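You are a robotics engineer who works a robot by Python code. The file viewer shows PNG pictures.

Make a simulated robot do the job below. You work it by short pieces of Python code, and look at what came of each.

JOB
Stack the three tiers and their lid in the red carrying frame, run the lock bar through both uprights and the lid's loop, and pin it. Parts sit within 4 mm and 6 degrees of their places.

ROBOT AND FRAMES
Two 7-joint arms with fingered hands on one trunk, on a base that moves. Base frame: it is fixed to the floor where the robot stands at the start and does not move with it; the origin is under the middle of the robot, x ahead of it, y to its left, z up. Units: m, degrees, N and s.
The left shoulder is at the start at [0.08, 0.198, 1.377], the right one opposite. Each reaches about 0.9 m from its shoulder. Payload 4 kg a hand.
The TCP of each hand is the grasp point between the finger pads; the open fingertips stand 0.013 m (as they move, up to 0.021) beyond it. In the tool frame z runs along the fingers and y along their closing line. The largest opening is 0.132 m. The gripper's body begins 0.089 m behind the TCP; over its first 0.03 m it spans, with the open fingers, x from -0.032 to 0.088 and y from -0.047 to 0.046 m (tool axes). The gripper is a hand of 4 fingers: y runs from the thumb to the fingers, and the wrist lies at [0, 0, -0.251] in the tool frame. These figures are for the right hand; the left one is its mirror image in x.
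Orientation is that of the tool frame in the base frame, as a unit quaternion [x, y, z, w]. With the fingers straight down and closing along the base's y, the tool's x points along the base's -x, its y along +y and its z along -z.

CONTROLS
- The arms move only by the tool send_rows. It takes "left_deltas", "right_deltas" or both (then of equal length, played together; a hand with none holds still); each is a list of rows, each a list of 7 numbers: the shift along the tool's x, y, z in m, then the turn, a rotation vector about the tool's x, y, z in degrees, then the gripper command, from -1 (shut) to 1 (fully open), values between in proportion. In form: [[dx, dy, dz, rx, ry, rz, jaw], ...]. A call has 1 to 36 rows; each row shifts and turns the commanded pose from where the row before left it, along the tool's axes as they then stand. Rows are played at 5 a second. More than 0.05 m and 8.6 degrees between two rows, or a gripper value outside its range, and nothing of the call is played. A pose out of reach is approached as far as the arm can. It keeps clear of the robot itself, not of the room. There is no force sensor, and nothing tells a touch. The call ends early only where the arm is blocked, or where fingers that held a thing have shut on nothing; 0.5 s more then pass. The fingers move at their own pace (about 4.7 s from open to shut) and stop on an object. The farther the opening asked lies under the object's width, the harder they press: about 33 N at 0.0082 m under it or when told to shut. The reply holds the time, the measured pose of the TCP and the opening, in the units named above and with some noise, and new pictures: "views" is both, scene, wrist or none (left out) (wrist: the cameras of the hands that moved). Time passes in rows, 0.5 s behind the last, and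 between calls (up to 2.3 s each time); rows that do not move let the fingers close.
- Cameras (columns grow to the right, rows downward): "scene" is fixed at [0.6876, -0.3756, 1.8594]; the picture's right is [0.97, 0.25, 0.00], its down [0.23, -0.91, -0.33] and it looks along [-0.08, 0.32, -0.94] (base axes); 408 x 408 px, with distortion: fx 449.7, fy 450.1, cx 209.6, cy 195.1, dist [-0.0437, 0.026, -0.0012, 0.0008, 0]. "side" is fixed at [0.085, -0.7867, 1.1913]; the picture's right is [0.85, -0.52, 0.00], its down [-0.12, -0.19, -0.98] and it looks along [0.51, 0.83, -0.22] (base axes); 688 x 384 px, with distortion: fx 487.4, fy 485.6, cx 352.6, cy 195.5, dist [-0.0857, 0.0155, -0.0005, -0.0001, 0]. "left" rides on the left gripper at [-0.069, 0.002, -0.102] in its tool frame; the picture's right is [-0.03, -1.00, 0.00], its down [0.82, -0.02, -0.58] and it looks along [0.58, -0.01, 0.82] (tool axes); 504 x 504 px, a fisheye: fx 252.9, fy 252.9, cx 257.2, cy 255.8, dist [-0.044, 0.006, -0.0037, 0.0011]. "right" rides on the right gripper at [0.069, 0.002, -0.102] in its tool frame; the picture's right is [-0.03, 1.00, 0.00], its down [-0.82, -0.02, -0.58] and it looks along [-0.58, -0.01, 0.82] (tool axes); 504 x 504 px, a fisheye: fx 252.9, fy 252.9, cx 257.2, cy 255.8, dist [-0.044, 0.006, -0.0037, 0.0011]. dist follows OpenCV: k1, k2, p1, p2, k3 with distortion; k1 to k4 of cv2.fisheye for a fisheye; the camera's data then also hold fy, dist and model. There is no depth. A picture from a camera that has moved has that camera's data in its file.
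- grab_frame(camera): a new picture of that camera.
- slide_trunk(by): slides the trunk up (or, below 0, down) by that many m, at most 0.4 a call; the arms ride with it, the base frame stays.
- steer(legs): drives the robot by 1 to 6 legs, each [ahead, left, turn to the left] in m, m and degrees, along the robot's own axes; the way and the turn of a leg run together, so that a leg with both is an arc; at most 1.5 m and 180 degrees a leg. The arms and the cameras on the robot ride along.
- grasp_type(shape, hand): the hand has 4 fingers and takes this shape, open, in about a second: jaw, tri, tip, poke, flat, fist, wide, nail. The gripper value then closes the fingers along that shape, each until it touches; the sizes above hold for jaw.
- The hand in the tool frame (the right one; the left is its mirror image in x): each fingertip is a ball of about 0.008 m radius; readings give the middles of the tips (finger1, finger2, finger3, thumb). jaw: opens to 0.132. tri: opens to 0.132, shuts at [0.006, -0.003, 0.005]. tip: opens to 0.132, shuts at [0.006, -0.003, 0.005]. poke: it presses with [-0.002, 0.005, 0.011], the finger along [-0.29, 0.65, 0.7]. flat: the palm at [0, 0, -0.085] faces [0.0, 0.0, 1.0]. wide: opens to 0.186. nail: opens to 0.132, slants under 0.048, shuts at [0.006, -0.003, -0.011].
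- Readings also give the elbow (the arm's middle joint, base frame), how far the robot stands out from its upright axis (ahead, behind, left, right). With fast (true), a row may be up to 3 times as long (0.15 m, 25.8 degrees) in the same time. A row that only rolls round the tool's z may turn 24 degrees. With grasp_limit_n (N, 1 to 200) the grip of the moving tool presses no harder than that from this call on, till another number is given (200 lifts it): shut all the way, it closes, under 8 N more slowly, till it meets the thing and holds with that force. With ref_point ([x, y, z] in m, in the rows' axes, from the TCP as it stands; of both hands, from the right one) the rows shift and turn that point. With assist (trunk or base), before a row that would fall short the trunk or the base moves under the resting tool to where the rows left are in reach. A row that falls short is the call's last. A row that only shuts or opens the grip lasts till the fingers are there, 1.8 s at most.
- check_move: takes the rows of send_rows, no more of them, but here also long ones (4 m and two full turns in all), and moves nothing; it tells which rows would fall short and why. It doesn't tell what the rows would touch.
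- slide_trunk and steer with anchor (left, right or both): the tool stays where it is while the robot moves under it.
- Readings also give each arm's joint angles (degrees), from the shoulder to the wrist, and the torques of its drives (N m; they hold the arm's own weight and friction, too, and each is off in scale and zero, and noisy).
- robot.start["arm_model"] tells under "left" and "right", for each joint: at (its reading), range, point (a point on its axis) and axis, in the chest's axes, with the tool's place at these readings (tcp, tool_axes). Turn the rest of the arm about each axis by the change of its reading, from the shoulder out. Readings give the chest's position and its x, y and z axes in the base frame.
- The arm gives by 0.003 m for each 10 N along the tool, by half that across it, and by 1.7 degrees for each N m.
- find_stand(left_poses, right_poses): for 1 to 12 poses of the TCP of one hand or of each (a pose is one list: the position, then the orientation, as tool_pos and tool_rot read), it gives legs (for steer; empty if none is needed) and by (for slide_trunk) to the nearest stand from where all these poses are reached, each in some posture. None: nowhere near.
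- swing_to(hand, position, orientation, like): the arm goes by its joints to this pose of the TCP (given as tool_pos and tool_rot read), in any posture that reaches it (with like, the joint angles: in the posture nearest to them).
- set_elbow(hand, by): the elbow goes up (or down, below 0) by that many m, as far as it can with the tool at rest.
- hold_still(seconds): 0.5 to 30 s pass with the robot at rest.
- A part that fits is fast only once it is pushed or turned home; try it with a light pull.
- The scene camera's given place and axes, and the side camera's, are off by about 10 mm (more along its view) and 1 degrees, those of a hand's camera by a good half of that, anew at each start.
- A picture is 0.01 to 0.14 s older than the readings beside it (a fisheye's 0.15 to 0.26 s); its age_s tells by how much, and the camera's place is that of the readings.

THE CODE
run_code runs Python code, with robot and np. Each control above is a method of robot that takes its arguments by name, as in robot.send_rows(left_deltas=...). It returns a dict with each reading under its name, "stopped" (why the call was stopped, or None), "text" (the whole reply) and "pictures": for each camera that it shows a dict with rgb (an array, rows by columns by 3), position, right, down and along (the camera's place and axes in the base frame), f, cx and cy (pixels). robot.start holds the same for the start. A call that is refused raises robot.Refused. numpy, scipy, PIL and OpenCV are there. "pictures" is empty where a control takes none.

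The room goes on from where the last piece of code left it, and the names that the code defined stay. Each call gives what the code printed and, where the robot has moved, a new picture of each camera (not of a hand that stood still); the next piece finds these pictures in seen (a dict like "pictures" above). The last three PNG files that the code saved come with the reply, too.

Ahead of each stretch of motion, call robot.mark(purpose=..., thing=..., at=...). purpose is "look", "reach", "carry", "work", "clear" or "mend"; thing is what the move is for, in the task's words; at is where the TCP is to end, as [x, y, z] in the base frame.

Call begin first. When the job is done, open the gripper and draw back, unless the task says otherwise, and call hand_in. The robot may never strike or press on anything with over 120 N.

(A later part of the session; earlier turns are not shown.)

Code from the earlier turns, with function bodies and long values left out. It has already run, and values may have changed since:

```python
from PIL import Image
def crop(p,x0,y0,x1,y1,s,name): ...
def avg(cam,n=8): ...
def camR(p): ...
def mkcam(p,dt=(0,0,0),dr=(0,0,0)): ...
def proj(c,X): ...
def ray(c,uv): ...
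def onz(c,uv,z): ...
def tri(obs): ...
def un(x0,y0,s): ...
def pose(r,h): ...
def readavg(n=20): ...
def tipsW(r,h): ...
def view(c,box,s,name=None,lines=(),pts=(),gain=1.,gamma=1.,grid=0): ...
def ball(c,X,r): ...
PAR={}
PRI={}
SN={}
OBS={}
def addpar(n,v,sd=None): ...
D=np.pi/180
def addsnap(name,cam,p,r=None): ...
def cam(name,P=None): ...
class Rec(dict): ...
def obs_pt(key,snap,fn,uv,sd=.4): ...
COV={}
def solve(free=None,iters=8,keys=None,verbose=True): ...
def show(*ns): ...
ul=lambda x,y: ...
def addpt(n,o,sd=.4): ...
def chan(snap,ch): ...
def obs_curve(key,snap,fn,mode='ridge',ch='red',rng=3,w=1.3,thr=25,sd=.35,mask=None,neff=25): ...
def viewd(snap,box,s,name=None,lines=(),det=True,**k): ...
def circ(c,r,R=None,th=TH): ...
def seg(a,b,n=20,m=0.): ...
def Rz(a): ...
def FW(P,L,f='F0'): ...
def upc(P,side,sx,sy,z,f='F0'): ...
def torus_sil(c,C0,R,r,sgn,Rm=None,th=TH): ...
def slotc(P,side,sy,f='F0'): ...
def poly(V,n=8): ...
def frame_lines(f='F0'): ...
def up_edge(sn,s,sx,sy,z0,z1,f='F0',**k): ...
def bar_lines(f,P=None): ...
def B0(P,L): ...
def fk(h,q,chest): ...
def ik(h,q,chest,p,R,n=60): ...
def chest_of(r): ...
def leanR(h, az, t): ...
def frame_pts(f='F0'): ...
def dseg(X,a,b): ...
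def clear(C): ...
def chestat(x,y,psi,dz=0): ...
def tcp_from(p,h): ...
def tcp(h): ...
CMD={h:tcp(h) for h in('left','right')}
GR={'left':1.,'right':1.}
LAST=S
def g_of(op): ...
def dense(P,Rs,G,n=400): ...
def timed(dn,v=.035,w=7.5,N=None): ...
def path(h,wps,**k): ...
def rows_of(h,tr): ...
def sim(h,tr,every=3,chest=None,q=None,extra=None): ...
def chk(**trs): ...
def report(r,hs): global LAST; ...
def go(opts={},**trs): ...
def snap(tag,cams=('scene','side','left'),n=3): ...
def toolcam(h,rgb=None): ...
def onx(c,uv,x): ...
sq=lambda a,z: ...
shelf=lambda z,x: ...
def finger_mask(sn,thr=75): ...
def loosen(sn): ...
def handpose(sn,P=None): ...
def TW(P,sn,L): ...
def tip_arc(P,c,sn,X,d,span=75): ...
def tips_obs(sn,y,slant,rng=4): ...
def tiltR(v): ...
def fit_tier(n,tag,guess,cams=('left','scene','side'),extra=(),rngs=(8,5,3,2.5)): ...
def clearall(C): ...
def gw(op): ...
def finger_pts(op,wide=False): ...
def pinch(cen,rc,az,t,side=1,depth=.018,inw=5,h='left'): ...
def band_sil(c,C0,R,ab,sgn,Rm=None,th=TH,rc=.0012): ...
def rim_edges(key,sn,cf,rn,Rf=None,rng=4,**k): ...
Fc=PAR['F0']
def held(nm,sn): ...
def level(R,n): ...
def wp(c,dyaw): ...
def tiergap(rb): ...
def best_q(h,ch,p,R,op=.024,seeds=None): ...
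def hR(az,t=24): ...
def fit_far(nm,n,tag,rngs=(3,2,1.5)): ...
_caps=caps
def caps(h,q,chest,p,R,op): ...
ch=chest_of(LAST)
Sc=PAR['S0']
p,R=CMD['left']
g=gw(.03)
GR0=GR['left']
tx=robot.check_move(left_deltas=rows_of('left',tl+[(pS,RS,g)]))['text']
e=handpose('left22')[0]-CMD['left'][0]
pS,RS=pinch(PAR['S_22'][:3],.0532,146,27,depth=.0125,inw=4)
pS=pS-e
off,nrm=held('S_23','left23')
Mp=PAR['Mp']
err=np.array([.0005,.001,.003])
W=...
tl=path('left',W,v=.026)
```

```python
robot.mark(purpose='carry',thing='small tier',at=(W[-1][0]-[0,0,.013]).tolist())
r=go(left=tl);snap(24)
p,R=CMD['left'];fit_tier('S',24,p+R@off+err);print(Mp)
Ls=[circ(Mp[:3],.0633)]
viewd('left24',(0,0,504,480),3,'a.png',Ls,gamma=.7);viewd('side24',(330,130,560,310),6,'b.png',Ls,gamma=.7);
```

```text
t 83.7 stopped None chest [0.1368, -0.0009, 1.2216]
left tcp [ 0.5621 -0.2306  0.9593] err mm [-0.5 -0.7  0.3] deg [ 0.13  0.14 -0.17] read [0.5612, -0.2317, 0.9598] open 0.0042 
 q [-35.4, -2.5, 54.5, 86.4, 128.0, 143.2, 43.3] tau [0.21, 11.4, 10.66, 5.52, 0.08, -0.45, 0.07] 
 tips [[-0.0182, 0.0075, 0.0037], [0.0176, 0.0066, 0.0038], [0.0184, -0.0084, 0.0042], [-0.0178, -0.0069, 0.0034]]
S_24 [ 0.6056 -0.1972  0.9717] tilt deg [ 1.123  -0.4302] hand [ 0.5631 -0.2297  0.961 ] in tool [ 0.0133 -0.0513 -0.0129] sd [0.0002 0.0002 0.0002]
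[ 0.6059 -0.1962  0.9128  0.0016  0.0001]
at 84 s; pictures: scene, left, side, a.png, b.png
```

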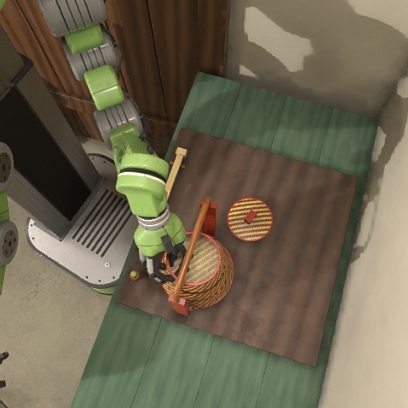

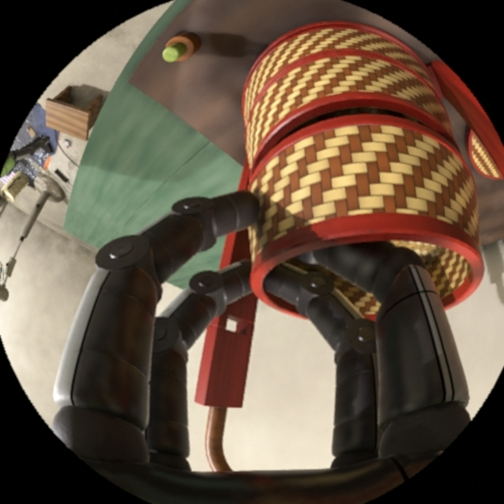

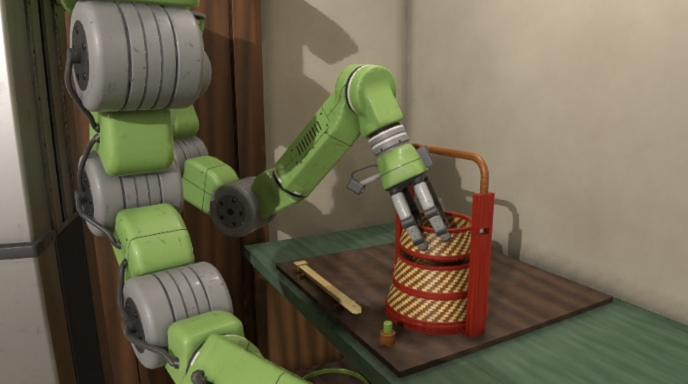

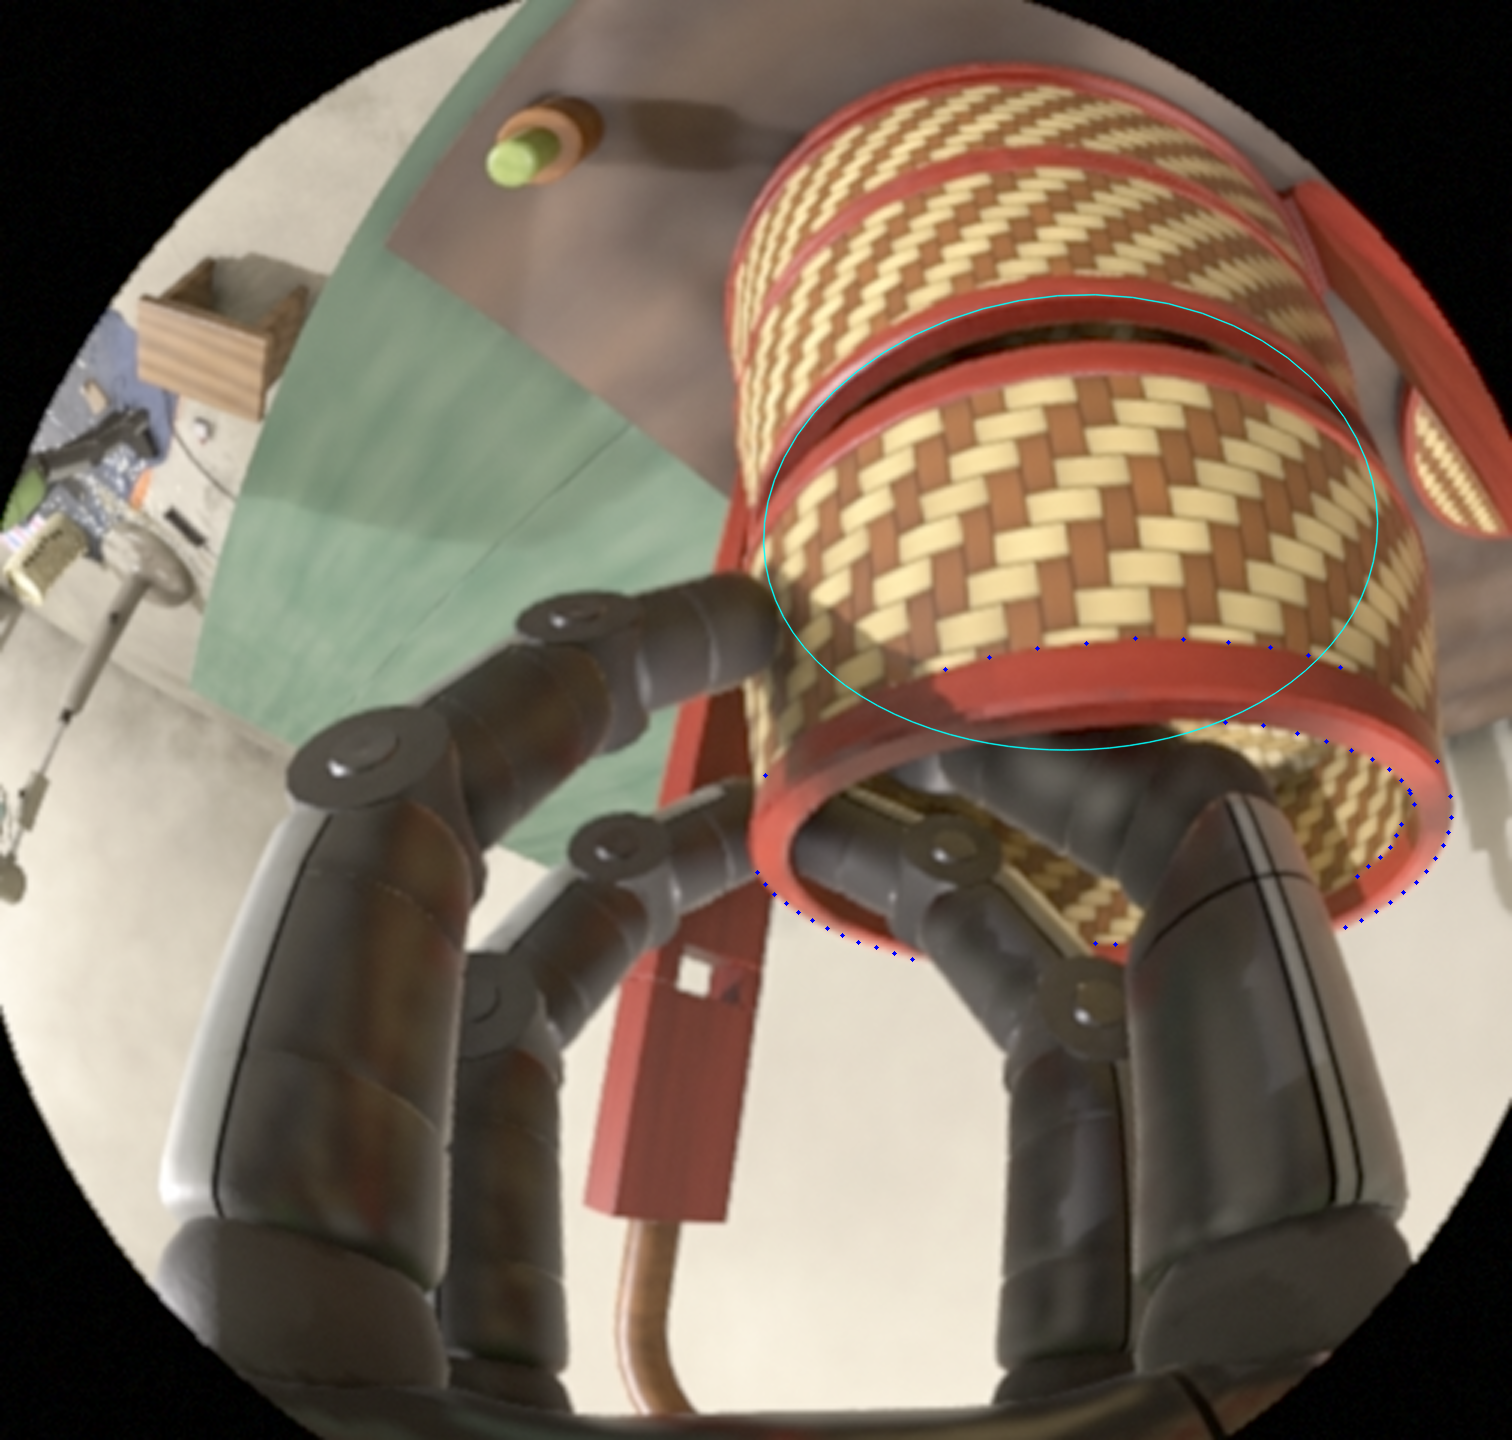

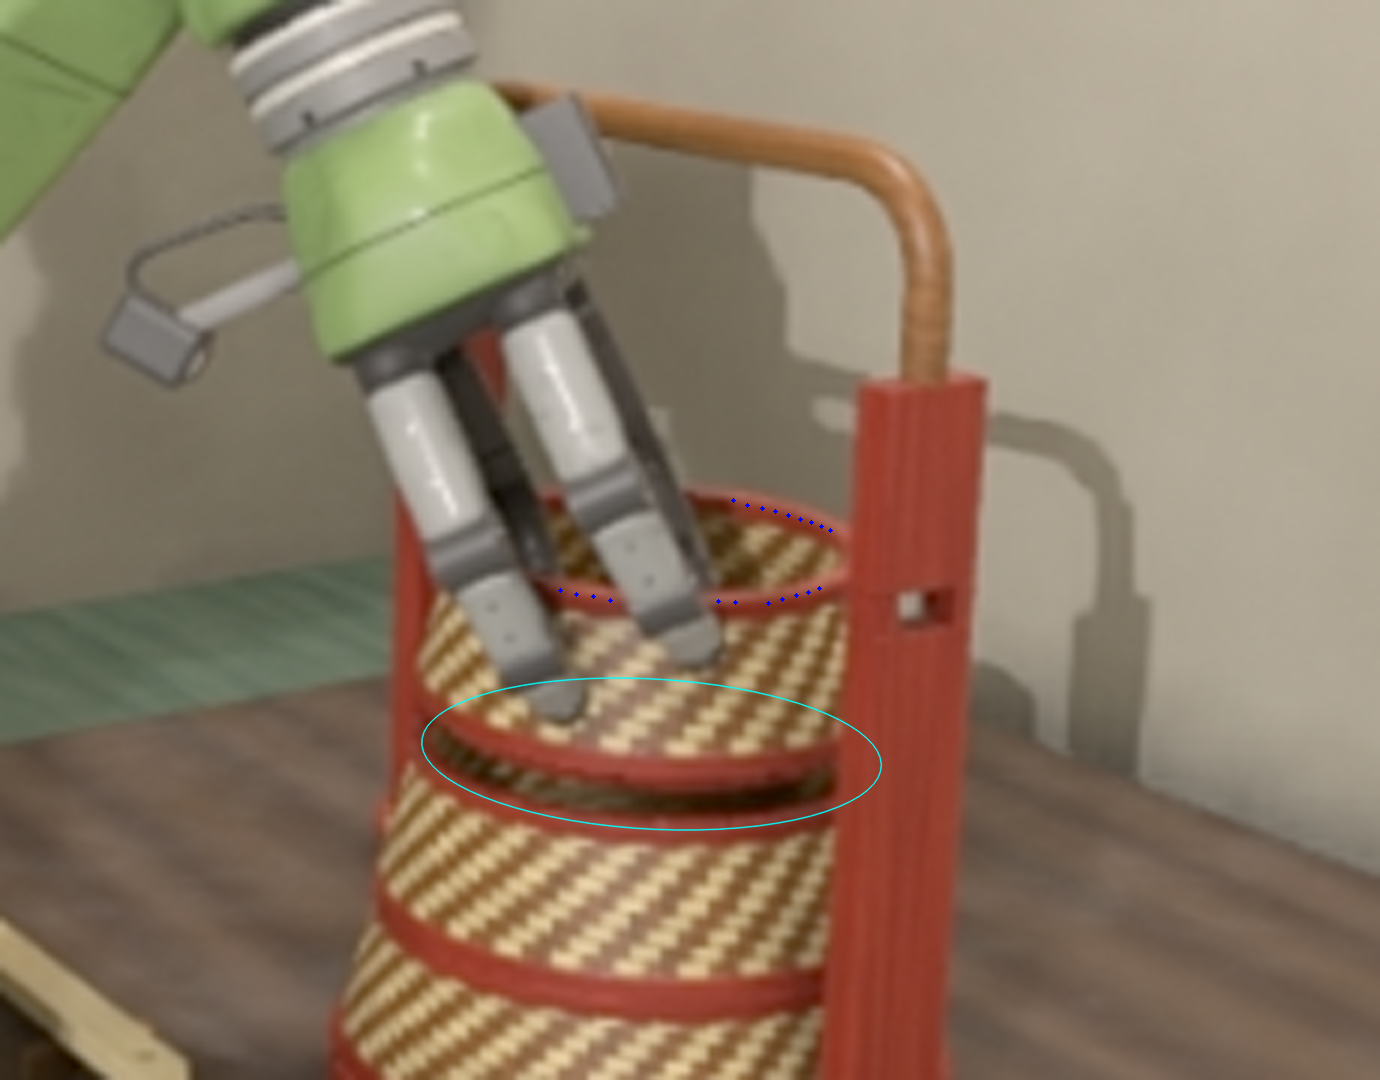

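```python
def corr(nm,sn,target):
    v=PAR[nm];Q=tiltR(v[3:]).T;p,R=CMD['left'];return np.array(target)+Q@(p-v[:3]),Q@R
r=go(left=path('left',[corr('S_24','left24',[.6061,-.196,.967]),corr('S_24','left24',[.6061,-.196,.9575])],v=.005));snap(25)
fit_tier('S',25,[.606,-.196,.9582])
viewd('left25',(180,30,504,300),4,'a.png',gamma=.7,det=False);viewd('side25',(350,200,520,350),7,'b.png',gamma=.7,det=False);
```

```text
t 85.2 stopped None chest [0.1366, -0.001, 1.2217]
left tcp [ 0.5635 -0.2301  0.9467] err mm [ 0.6 -1.   0.9] deg [-0.07 -0.22 -0.18] read [0.5631, -0.2306, 0.947] open 0.0045 
 q [-34.8, -3.0, 50.8, 89.6, 132.3, 139.1, 46.4] tau [0.1, 9.76, 10.33, 5.14, -0.03, -0.18, 0.01] 
 tips [[-0.0182, 0.0075, 0.0037], [0.0176, 0.0066, 0.0038], [0.0184, -0.0084, 0.0042], [-0.0178, -0.0069, 0.0034]]
S_25 [ 0.6061 -0.1965  0.9581] tilt deg [-0.1199 -0.2636] hand [ 0.5638 -0.2294  0.9481] in tool [ 0.0131 -0.0513 -0.013 ] sd [0.0002 0.0002 0.0002]
at 85 s; pictures: scene, left, side, a.png, b.png
```

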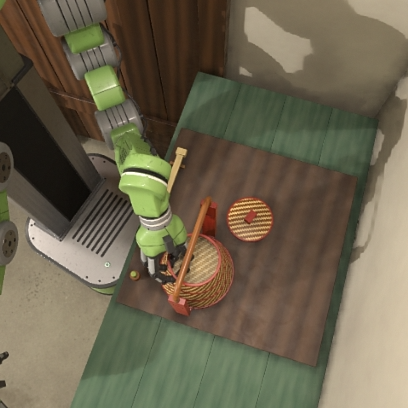

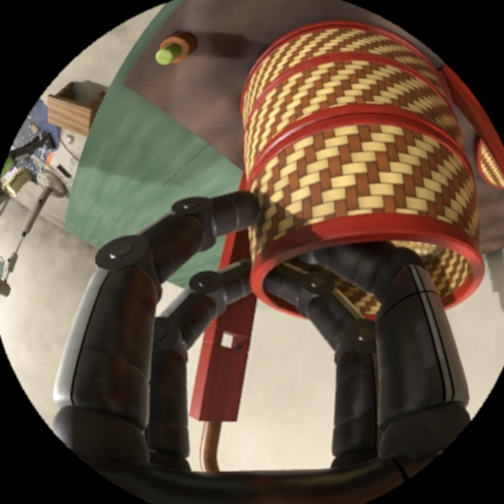

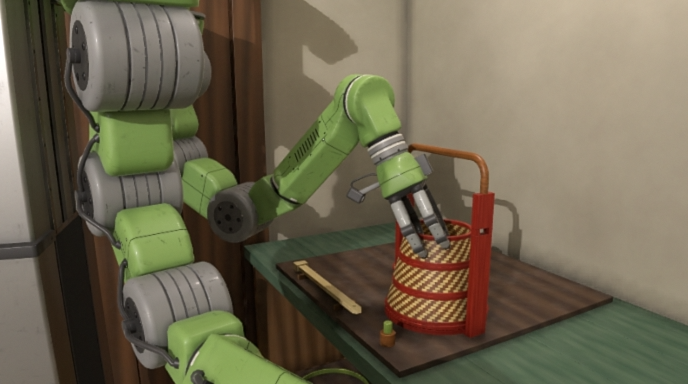

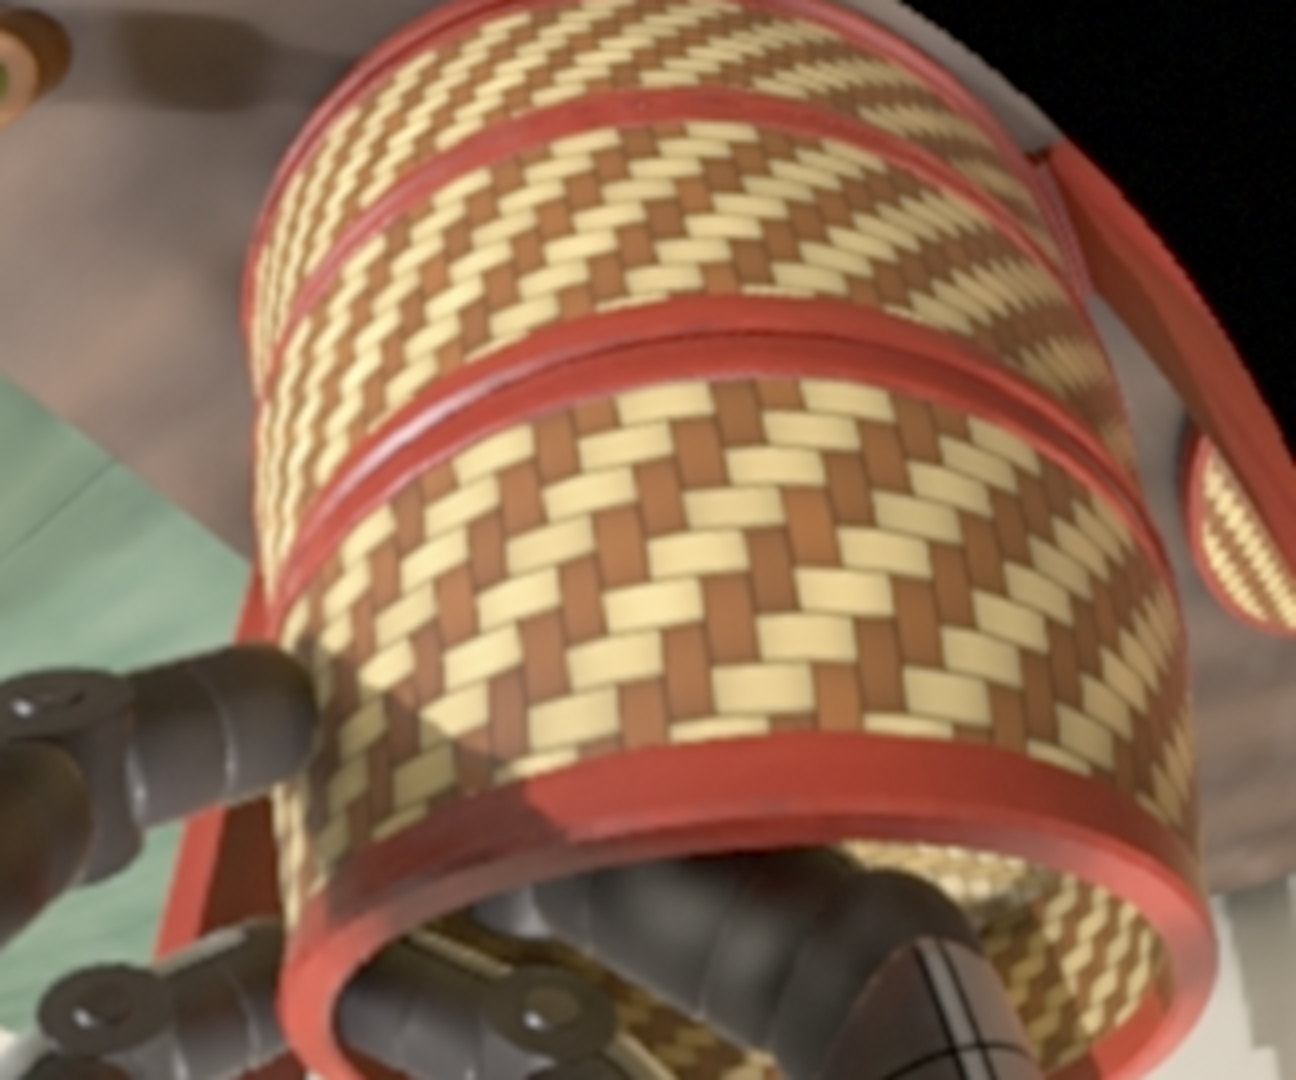

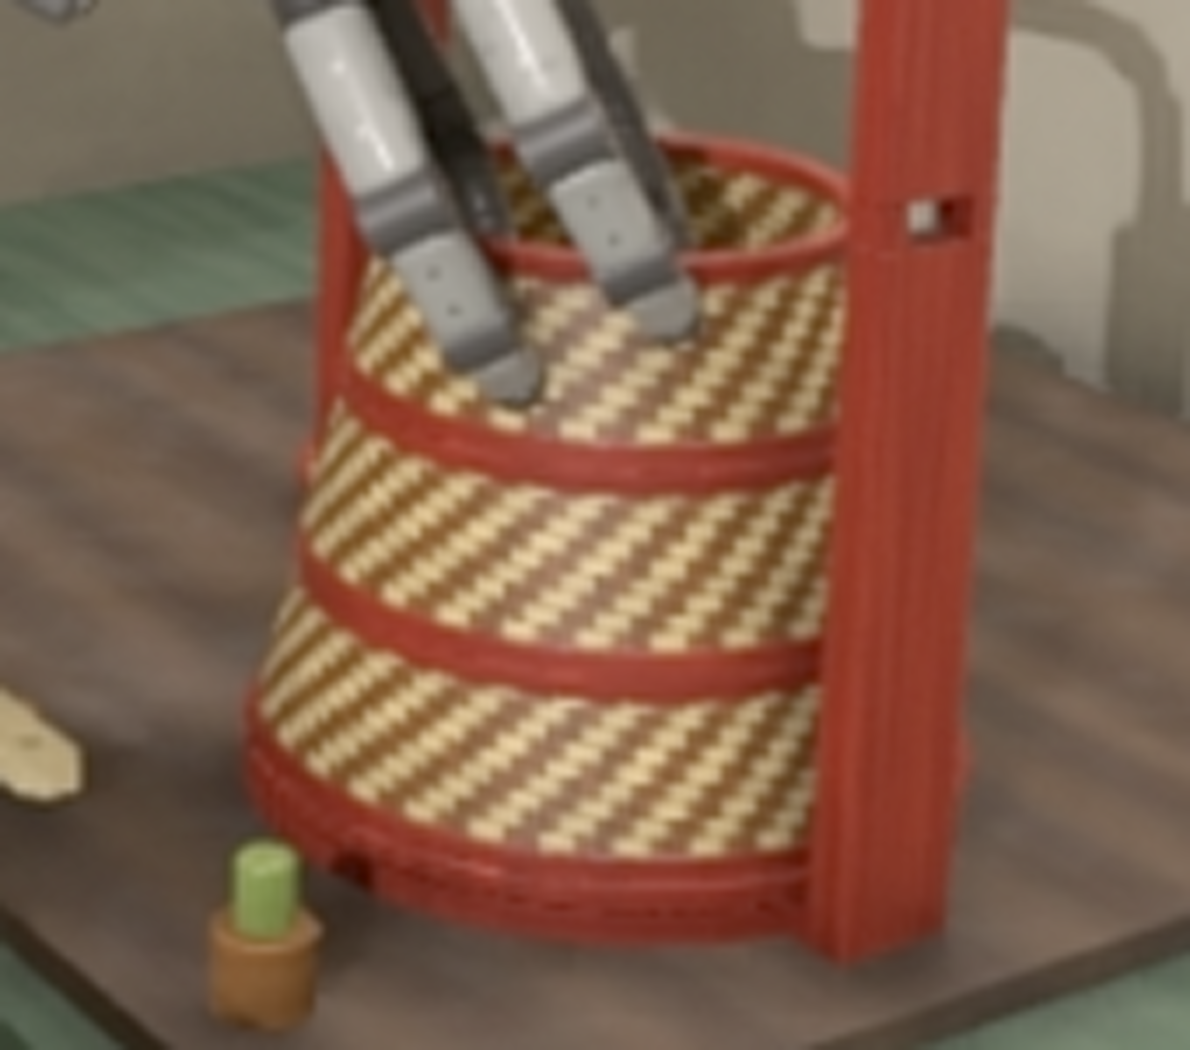

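```python
addpar('lyaw',68*D);addpar('loopd',[.031,.016,.0265,.0035,.005,.005]) # length, width, top above lid centre, base above lid centre, post thick, top thick
def LW0(P,L): return np.array(L)@Rz(P['lyaw'][0]).T+P['lid0']
def lc(P,sx,sy,top): d=P['loopd'];return np.array([sx*d[0]/2,sy*d[1]/2,d[2] if top else d[3]])
def loop_lines(f):
    P=PAR;d=P['loopd'];L=[poly([lc(P,a,b,1) for a,b in[(-1,-1),(1,-1),(1,1),(-1,1),(-1,-1)]])]
    for a in(-1,1):
        L.append(seg(lc(P,a,-1,0),lc(P,a,1,0)))
        for b in(-1,1): L.append(seg(lc(P,a,b,0),lc(P,a,b,1)))
        x=d[0]/2-d[4];y=a*d[1]/2;L.append(poly([[-x,y,d[3]],[-x,y,d[2]-d[5]],[x,y,d[2]-d[5]],[x,y,d[3]]]))
    return [f(P,x) for x in L]
u3=un(0,0,3)
O={'left11':{(1,1,1):(414,193),(1,-1,1):(448,274),(-1,-1,1):(322,336),(-1,1,1):(288,260),(1,1,0):(464,170),(1,-1,0):(492,245)},
'left12':{(1,1,1):(250,296),(1,-1,1):(313,416),(-1,-1,1):(181,483),(-1,1,1):(130,388),(1,1,0):(343,240),(1,-1,0):(388,343)},
'left13':{(1,1,1):(372,228),(1,-1,1):(415,321),(-1,-1,1):(280,388),(-1,1,1):(240,305),(1,1,0):(435,195),(1,-1,0):(468,280)},
'left18':{(1,1,1):(218,229),(1,-1,1):(163,272),(-1,1,1):(276,353),(-1,-1,1):(221,381)}}
O['left18']={(1,1,1):(163,272),(1,-1,1):(218,229),(-1,-1,1):(276,353),(-1,1,1):(221,381),(1,-1,0):(268,199),(-1,-1,0):(320,313)}
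for sn,o in O.items():
    for k,q in o.items(): obs_pt(f'loop{k}_{sn}',sn,lambda P,k=k:LW0(P,lc(P,*k)),u3(*q),.6)
addpar('lband',[.003,.003],.001)
for it in range(2):
    for sn in['left11','left12','left13','left18','left2','left22','scene0','side0','right0']:
        m0=finger_mask(sn);m=(lambda X,q,c:m0(X,q,c)&(np.hypot(q[:,0]-257,q[:,1]-256)<255)) if sn[0] in 'lr' else None
        obs_curve('lid_'+sn,sn,lambda P,c:band_sil(c,P['lid0'],P['rlid'][0],[.003,P['lband'][1]],1),mode='up',rng=3 if sn[0]=='l' else 1.5,thr=18,mask=m,sd=.5,neff=15)
    solve()
show('lid0','rlid','lband','loopd','F0','zb');print(PAR['lyaw']/D)
Ls=loop_lines(LW0)
ims=[viewd('left12',(30,70,150,170),6,None,Ls,gamma=.7),viewd('left18',(20,50,140,150),6,None,Ls,gamma=.7)]
ims2=[viewd('left23',(245,290,305,340),12,None,Ls,gamma=.7),viewd('left22',(250,245,310,295),12,None,Ls,gamma=.7)]
Image.fromarray(np.vstack([np.hstack(ims),np.hstack(ims2)])).save('a.png')
Ls=frame_lines()
ims=[viewd('left20',(205,365,285,425),9,None,Ls,gamma=.7),viewd('left25',(195,310,275,370),9,None,Ls,gamma=.7)]
ims2=[viewd('left20',(205,365,285,425),9,None,gamma=.7),viewd('left25',(195,310,275,370),9,None,gamma=.7)]
Image.fromarray(np.vstack([np.hstack(ims),np.hstack(ims2)])).save('b.png')
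```

```text
iters 6 rms 0.5723735408560312 worst [('loop(1, -1, 1)_left18', 3.0), ('tipe0_left3', 2.5), ('loop(-1, -1, 0)_left18', 2.3), ('loop(-1, -1, 1)_left12', 2.0), ('rimS1_left1', 1.9), ('rimS-1_left2', 1.8), ('loop(1, 1, 1)_left12', 1.7), ('loop(1, -1, 1)_left12', 1.7)]
iters 3 rms 0.5677042801556419 worst [('loop(1, -1, 1)_left18', 2.8), ('loop(-1, -1, 0)_left18', 2.6), ('tipe0_left3', 2.5), ('loop(-1, -1, 1)_left12', 2.0), ('rimS1_left1', 1.9), ('loop(1, 1, 1)_left12', 1.9), ('rimS-1_left2', 1.8), ('loop(1, -1, 1)_left12', 1.8)]
lid0 [ 0.6991 -0.0396  0.82  ] +- [0.0003 0.0003 0.0003]
rlid [0.0539] +- [0.0001]
lband [0.003  0.0033] +- [0.001  0.0002]
loopd [0.0291 0.0168 0.0256 0.0077 0.005  0.005 ] +- [ 0.0002  0.0002  0.0002  0.0003 31.6228 31.6228]
F0 [ 0.6063 -0.1957 -0.0483] +- [0.0002 0.0003 0.0016]
zb [0.8102] +- [0.0004]
[67.2641]
at 85 s; pictures: a.png, b.png
```

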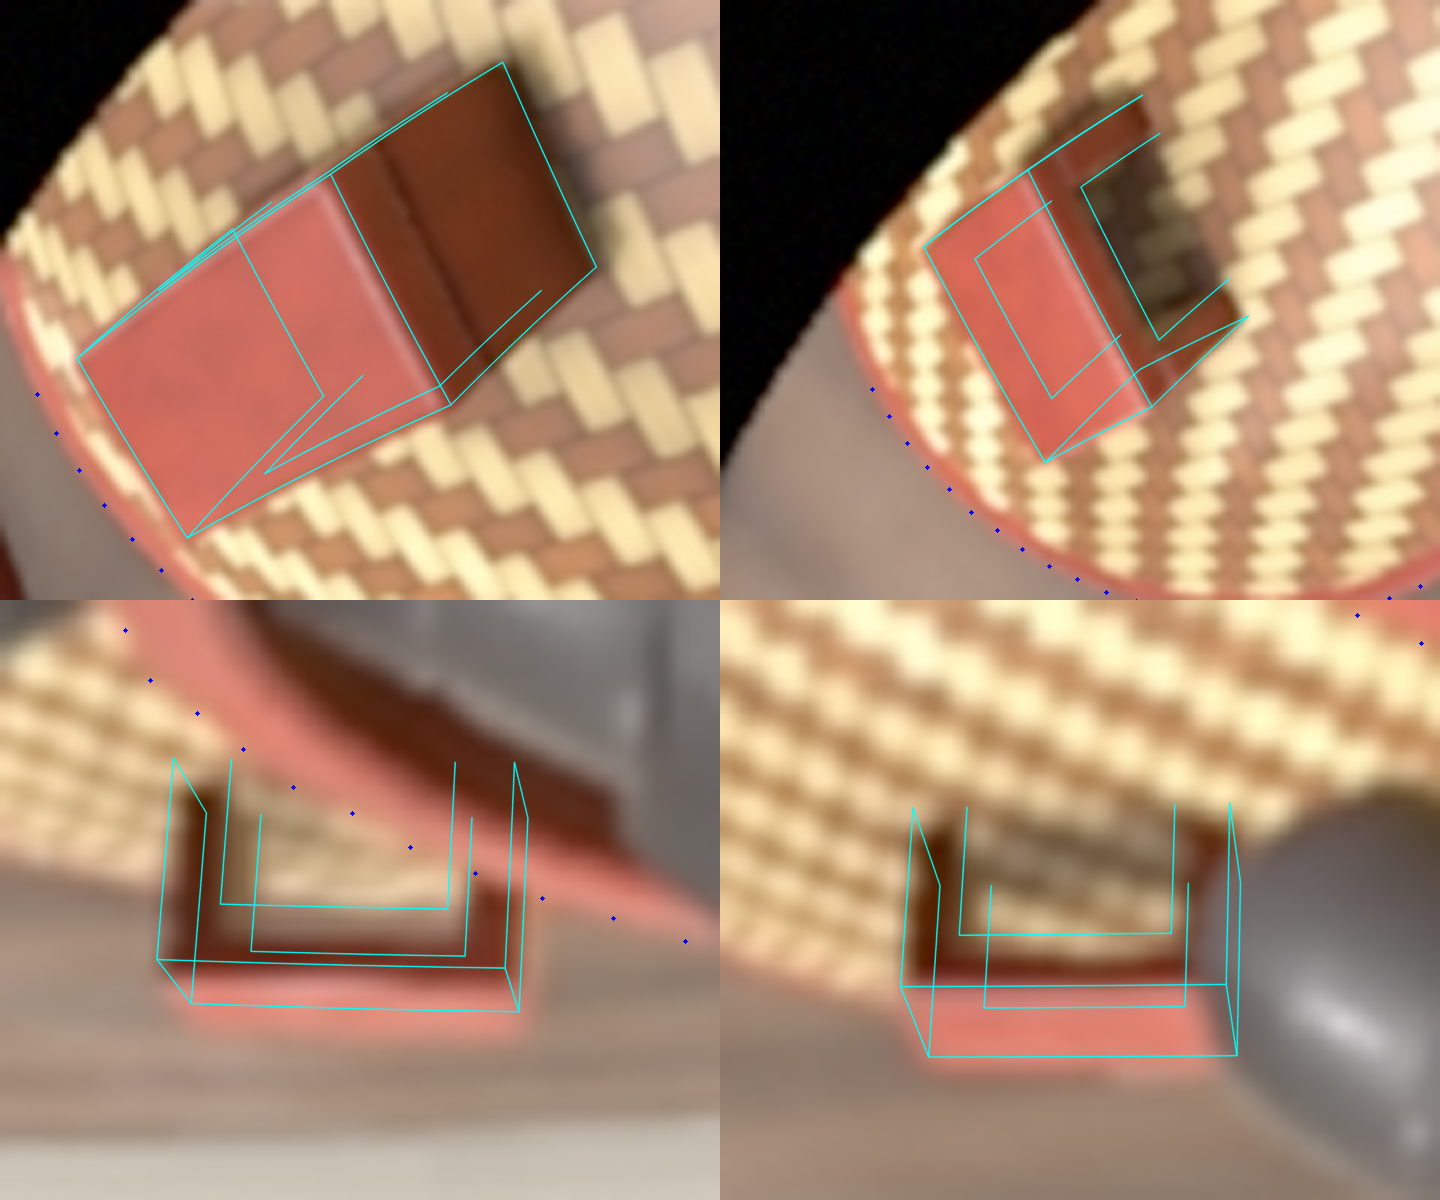

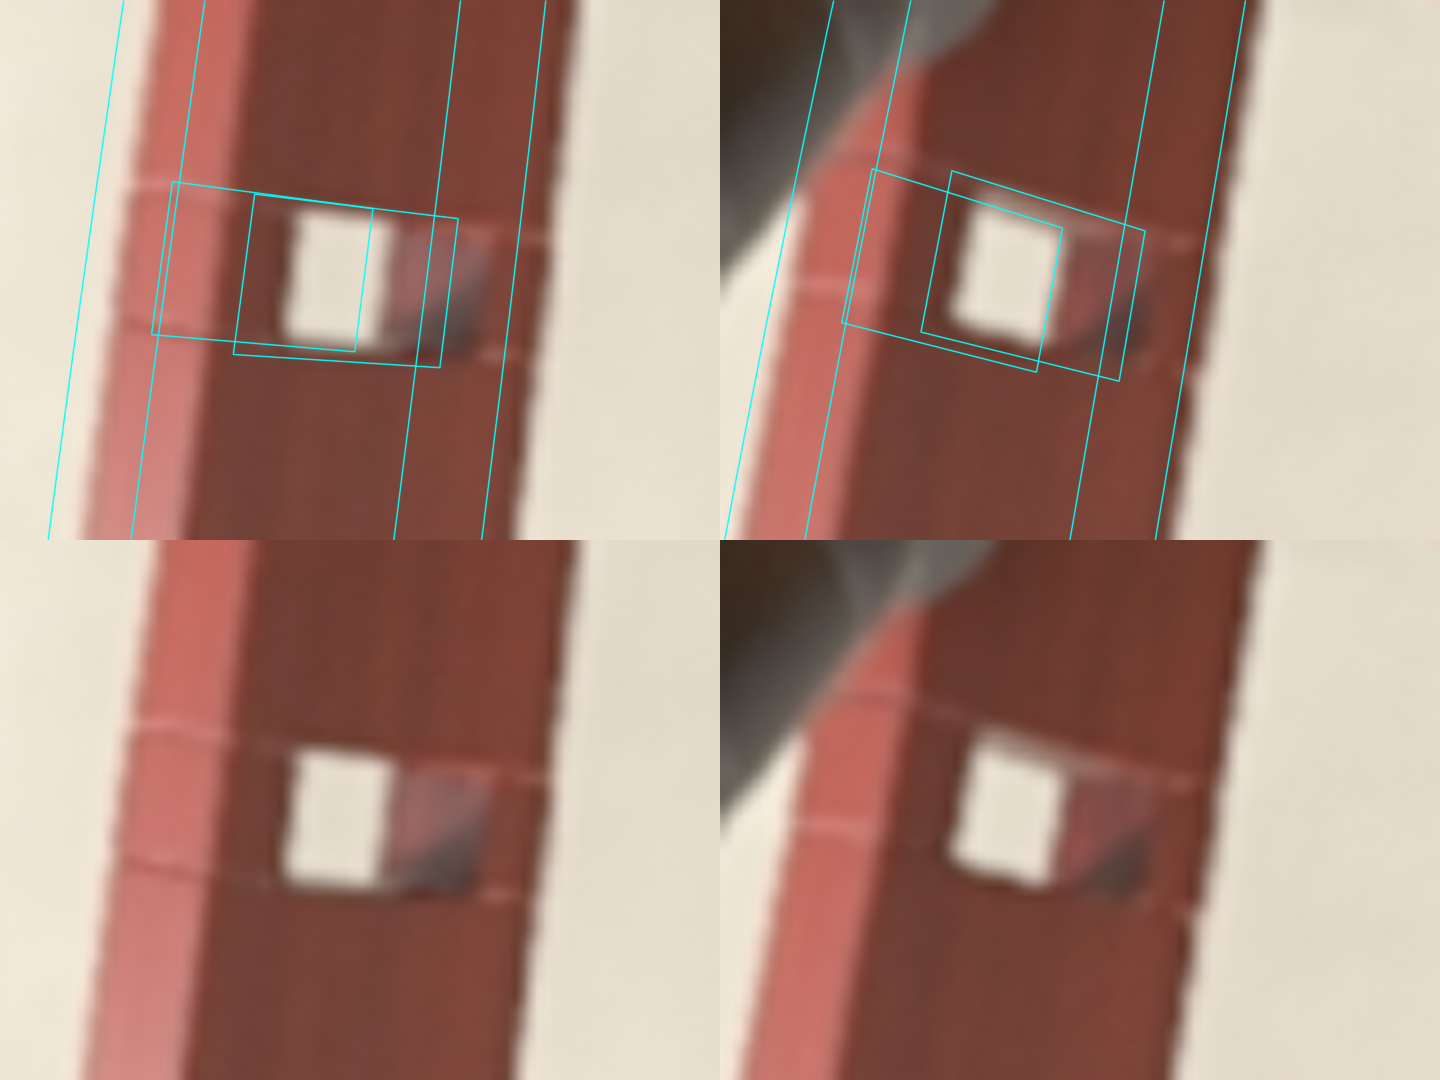

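```python
def frame_fit(tag,zs=(.99,1.03)):
    nm=f'F_{tag}';addpar(nm,PAR['F0'],[.01,.01,.05]);ks=set(OBS)
    for it in range(2):
        k=dict(rng=2.5,thr=15,f=nm)
        for s in(-1,1):
            z0=.97 if s==1 else .84
            up_edge(f'side{tag}',s,-1,1,.97,1.03,**k);up_edge(f'side{tag}',s,1,-1,z0,1.03,**k)
        up_edge(f'scene{tag}',1,1,1,.85,1.02,**k);up_edge(f'scene{tag}',-1,-1,-1,.83,1.02,**k)
        obs_curve(f'upbot_scene{tag}',f'scene{tag}',lambda P,c:seg(upc(P,-1,-1,-1,.8105,nm),upc(P,-1,1,-1,.8105,nm),10,.15),mode='edge',rng=2.5,thr=10,neff=4)
        solve(free=[nm],verbose=False)
    for k in set(OBS)-ks: OBS.pop(k)
    print(nm,PAR[nm],COV[nm])
for t in(3,13,18,22,25): frame_fit(t)
```

```text
F_3 [ 0.6059 -0.1958 -0.0463] [0.0002 0.0002 0.0014]
F_13 [ 0.6059 -0.1959 -0.0456] [0.0002 0.0002 0.0014]
F_18 [ 0.6059 -0.1959 -0.0445] [0.0002 0.0002 0.0014]
F_22 [ 0.606  -0.1957 -0.0453] [0.0002 0.0002 0.0014]
F_25 [ 0.6059 -0.1956 -0.0443] [0.0002 0.0002 0.0017]
at 85 s; pictures: none, as the robot has not moved
```

```python
def loosen(sn): PRI['n_'+sn]=(np.zeros(6),np.array([.0012]*3+[.3*D]*3))
for sn in SN:
    if sn.startswith('left') and sn!='left0': loosen(sn)
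PAR['slot'][1:]=[.017,.010]
for it in range(3):
    rg=6-1.7*it
    for t,z0 in[(14,.91),(15,.90),(16,.89),(17,.89),(20,.90),(21,.90),(24,.985),(25,.975)]:
        sn=f'left{t}';m=finger_mask(sn);z1=1.03 if t>=20 else (1.0 if t==14 else .965)
        mm=lambda X,q,c:m(X,q,c)&(q[:,1]<462)
        up_edge(sn,-1,-1,-1,z0,z1,rng=rg,thr=25,mask=mm,sd=.5);up_edge(sn,-1,1,1,z0,z1,rng=rg,thr=25,mask=mm,sd=.5,ch='G')
    for t in(18,19):
        sn=f'left{t}';mm=lambda X,q,c:(q[:,1]<462)&(q[:,1]>330)
        up_edge(sn,-1,-1,1,.89,1.03,rng=rg,thr=25,mask=mm,sd=.6);up_edge(sn,-1,1,-1,.89,1.03,rng=rg,thr=25,mask=mm,sd=.6)
    if it==0:
        u=un(205,365,9)
        for i,q in enumerate([(297,209),(492,229),(478,353),(283,339)]): obs_pt(f'slot{i}_left20','left20',lambda P,i=i:slotc(P,-1,1)[i],u(*q),.6)
        u=un(195,310,9)
        for i,q in enumerate([(258,186),(436,234),(421,355),(230,320)]): obs_pt(f'slot{i}_left25','left25',lambda P,i=i:slotc(P,-1,1)[i],u(*q),.6)
        for sn,q in {'left14':(728,527),'left15':(384,446),'left20':(445,289),'left24':(509,164)}.items(): obs_pt('pin_'+sn,sn,lambda P:P['p_pin_top'],u3(*q),.7)
        obs_pt('hole_left14','left14',lambda P:P['p_bar_hole'],u3(1181,189),.5)
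        u=un(245,290,12)
        for k,q in {(-1,1,1):(163,388),(1,1,1):(540,397),(-1,-1,1):(185,432),(1,-1,1):(530,440)}.items(): obs_pt(f'loop{k}_left23','left23',lambda P,k=k:LW0(P,lc(P,*k)),u(*q),.8)
        OBS['Sflat']=lambda P:np.r_[(P['S_22'][:3]-P['S0'])/.0002,P['S_22'][3:]/.0005,(P['M_18'][:3]-P['M1'])/.0002,P['M_18'][3:]/.0005]
    for t in(1,22,23):
        sn=f'left{t}';c=cam(sn);side=np.sign((c['t']-B0(PAR,[0,.15,0]))@Rz(PAR['bar0'][2])[:,0])
        for sx in(-1,1):
            d=(c['t']-B0(PAR,[sx*.0075,.15,0]))@Rz(PAR['bar0'][2])[:,0];sz=-1 if d*sx>0 else 1
            obs_curve(f'bar{sx}_{sn}',sn,lambda P,c,sx=sx,sz=sz:B0(P,seg([sx*P['bard'][0]/2,0,sz*P['bard'][1]/2],[sx*P['bard'][0]/2,.205,sz*P['bard'][1]/2],60)),mode='edge',ch='G',neff=6,rng=rg,thr=25,sd=.6,mask=lambda X,q,c:np.hypot(q[:,0]-257,q[:,1]-256)<255)
    solve()
show('F0','Fd','slot','zb','lid0','loopd','bar0','bard','p_pin_top','cam_left','int_left','cam_scene','cam_side','S_25','Mp','Lp')
for t in(2,3,7,11,14,15,18,19,20,21,22,23,24,25): print(t,np.round(PAR[f'n_left{t}'][:3]*1e3,1),np.round(PAR[f'n_left{t}'][3:]/D,2))
```

```text
iters 5 rms 0.5605351170568562 worst [('hole_left14', 3.2), ('tipe0_left3', 2.7), ('loop(1, 1, 1)_left23', 2.6), ('loop(1, -1, 1)_left18', 2.5), ('loop(-1, -1, 0)_left18', 2.5), ('rimS1_left1', 2.1), ('tip6_side0', 1.8), ('loop(1, 1, 1)_left12', 1.8)]
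iters 1 rms 0.5593959731543624 worst [('hole_left14', 3.3), ('tipe0_left3', 2.7), ('loop(-1, -1, 0)_left18', 2.6), ('loop(1, 1, 1)_left23', 2.6), ('loop(1, -1, 1)_left18', 2.5), ('rimS1_left1', 2.1), ('tip6_side0', 1.8), ('loop(1, 1, 1)_left12', 1.8)]
iters 0 rms 0.5590604026845637 worst [('hole_left14', 3.3), ('tipe0_left3', 2.7), ('loop(-1, -1, 0)_left18', 2.6), ('loop(1, 1, 1)_left23', 2.6), ('loop(1, -1, 1)_left18', 2.5), ('rimS1_left1', 2.1), ('tip6_side0', 1.8), ('loop(1, 1, 1)_left12', 1.8)]
F0 [ 0.6067 -0.1955 -0.0445] +- [0.0002 0.0003 0.0014]
Fd [0.0984 0.0104 0.0321 1.0357] +- [0.0001 0.0002 0.0002 0.0004]
slot [0.98   0.0181 0.0099] +- [0.0003 0.0004 0.0003]
zb [0.8099] +- [0.0004]
lid0 [ 0.6992 -0.0396  0.8202] +- [0.0003 0.0003 0.0003]
loopd [0.0292 0.0169 0.0258 0.0079 0.005  0.005 ] +- [ 0.0002  0.0002  0.0002  0.0003 31.6228 31.6228]
bar0 [ 0.4767 -0.1377 -0.047   0.8286] +- [0.0003 0.0005 0.0015 0.0004]
bard [0.0163 0.0078 0.215  0.018  0.024  0.014  0.018 ] +- [0.0002 0.0004 0.005  0.005  0.005  0.005  0.005 ]
p_pin_top [ 0.4701 -0.244   0.8462] +- [0.0003 0.0004 0.0005]
cam_left [ 0.0002 -0.0009  0.014  -0.006  -0.0075  0.0114] +- [0.0002 0.0002 0.0002 0.0017 0.0019 0.0007]
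int_left [-0.0044  0.1726  0.694 ] +- [0.0011 0.3566 0.3305]
cam_scene [ 0.0002 -0.0062 -0.0159  0.0119 -0.0037 -0.0094] +- [0.0011 0.0012 0.0028 0.0015 0.0013 0.0008]
cam_side [-0.0088  0.006   0.0039  0.0065  0.0021  0.0023] +- [0.0008 0.0006 0.0024 0.0012 0.0013 0.0005]
S_25 [ 0.6058 -0.1971  0.958  -0.0029 -0.0041] +- [0.0003 0.0003 0.0003 0.0035 0.0029]
Mp [ 0.6057 -0.1967  0.9126  0.0017 -0.0002] +- [0.0003 0.0004 0.0003 0.0037 0.0033]
Lp [ 0.6062 -0.1961  0.8672  0.0047  0.0046] +- [0.0003 0.0004 0.0003 0.0036 0.0033]
2 [-0.3 -2.1 -2. ] [-0.13  0.24 -0.1 ]
3 [ 0.3 -0.3 -0.6] [-0.58 -0.2   0.15]
7 [-0.   0.8 -1.5] [0.   0.03 0.12]
11 [0.5 0.5 0.4] [ 0.01 -0.18 -0.13]
14 [-0.9 -0.6 -0.5] [-0.1   0.11  0.11]
15 [-0.9  0.3 -1.9] [ 0.03  0.36 -0.17]
18 [ 0.4 -0.2 -0.5] [-0.01  0.24 -0.03]
19 [ 0.2 -0.3 -0.3] [ 0.14  0.27 -0.17]
20 [ 0.3  0.  -1.3] [ 0.13 -0.46  0.28]
21 [ 0.5  0.3 -0.2] [ 0.02 -0.25  0.2 ]
22 [ 1.2  0.5 -0.3] [ 0.06  0.04 -0.03]
23 [ 0.5  0.5 -0.6] [0.43 0.18 0.13]
24 [ 0.8  1.3 -0.6] [ 0.02 -0.08  0.02]
25 [-0.   0.8 -0.7] [-0.07 -0.14 -0.13]
at 85 s; pictures: none, as the robot has not moved
```

```python
FP=frame_pts();Fc=PAR['F0'];ch=chest_of(LAST);PIN=np.array([-.018,0,.005])
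def at(pt,az,t): R=leanR('left',az,t);return np.array(pt)-R@PIN,R
azF=180+Fc[2]/D
for t in(40,44,48,52,56):
    o=[]
    for dz in(0,.012):
        p,R=at([.606,-.1965,.981+dz],azF,t);q,e=ik('left',[-45,-5,50,89,105,110,100],ch,p,R,100);o.append(clearall(caps('left',q,ch,p,R,.03/.186*.132)))
    print(t,np.round(q),round(e,3),*o)
p,R=CMD['left'];g=gw(.028);ly=PAR['lyaw'][0]/D;lp=np.r_[PAR['lid0'][:2],.8375]
for t in(24,36,44):
    W=[(p+[-.008,.009,.036],R,g),([.515,-.17,.985],hR(134,26)),([.515,-.06,.965],hR(128,24)),([.59,.0,.925],leanR('left',100,24)),at(lp+[-.004,.003,.04],ly,t),at(lp,ly,t)]
    tl=path('left',W,v=.03);print(t,len(tl),robot.check_move(left_deltas=rows_of('left',tl))['text'].split('\n')[0])
    if t==24: sim('left',tl,2)
```

```text
40 [-46.  -1.  64.  72.  91. 139.  77.] 0.0 {'neck': 20, 'body': 16, 'f0': 47, 'f1': 27, 'f2': 14, 'brk': 19} {'neck': 22, 'body': 18, 'f0': 41, 'f1': 15, 'f2': 7, 'brk': 26}
44 [-48.  -2.  62.  76.  91. 134.  80.] 0.0 {'neck': 28, 'body': 24, 'f0': 47, 'f1': 28, 'f2': 20, 'brk': 26} {'neck': 28, 'body': 24, 'f0': 40, 'f1': 17, 'f2': 12, 'brk': 31}
48 [-50.  -4.  59.  79.  90. 130.  84.] 0.0 {'neck': 35, 'body': 31, 'f0': 47, 'f1': 30, 'f2': 25, 'brk': 33} {'neck': 35, 'body': 30, 'f0': 39, 'f1': 19, 'f2': 16, 'brk': 37}
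52 [-51.  -5.  57.  82.  89. 125.  88.] 0.0 {'neck': 42, 'body': 38, 'f0': 47, 'f1': 33, 'f2': 30, 'brk': 41} {'neck': 41, 'body': 37, 'f0': 38, 'f1': 22, 'f2': 20, 'brk': 43}
56 [-53.  -6.  55.  84.  89. 121.  91.] 0.0 {'neck': 49, 'body': 45, 'f0': 47, 'f1': 35, 'f2': 34, 'brk': 48} {'neck': 48, 'body': 43, 'f0': 37, 'f1': 25, 'f2': 24, 'brk': 49}
24 19 every row is in reach
0 [ 0.562 -0.228  0.956] [-35  -3  53  88 131 141  45] 0.0 body 0.027 ymax 0.244 elb z 0.97 
2 [ 0.54  -0.206  0.984] [-36 -10  64  88 121 152  37] 0.0 body 0.038 ymax 0.26 elb z 0.99 
4 [ 0.515 -0.155  0.984] [-35 -25  75  92 115 158  29] 0.0 f2 0.038 ymax 0.292 elb z 0.99 
6 [ 0.515 -0.096  0.975] [-25 -37  79  99 119 159  19] 0.0 f1 0.037 ymax 0.304 elb z 0.99 
8 [ 0.52  -0.043  0.958] [-13 -45  80 102 128 158   3] 0.0 f0 0.056 ymax 0.295 elb z 0.99 
10 [ 0.561 -0.008  0.937] [  0 -43  84  90 137 155 -19] 0.0 f0 0.065 ymax 0.269 elb z 1.0 
12 [ 0.61  -0.004  0.919] [  4 -31  85  70 141 153 -36] 0.0 f0 0.059 ymax 0.255 elb z 1.01 
14 [ 0.662 -0.031  0.908] [  3 -11  80  49 144 150 -48] 0.0 f0 0.04 ymax 0.245 elb z 1.03 
16 [ 0.692 -0.051  0.879] [  1   3  69  37 148 145 -56] 0.0 f0 0.041 ymax 0.237 elb z 1.04 
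18 [ 0.694 -0.053  0.849] [  1   4  64  39 152 139 -53] 0.0 f0 0.041 ymax 0.237 elb z 1.02 
36 20 every row is in reach
44 20 every row is in reach
at 85 s; pictures: scene, side
```

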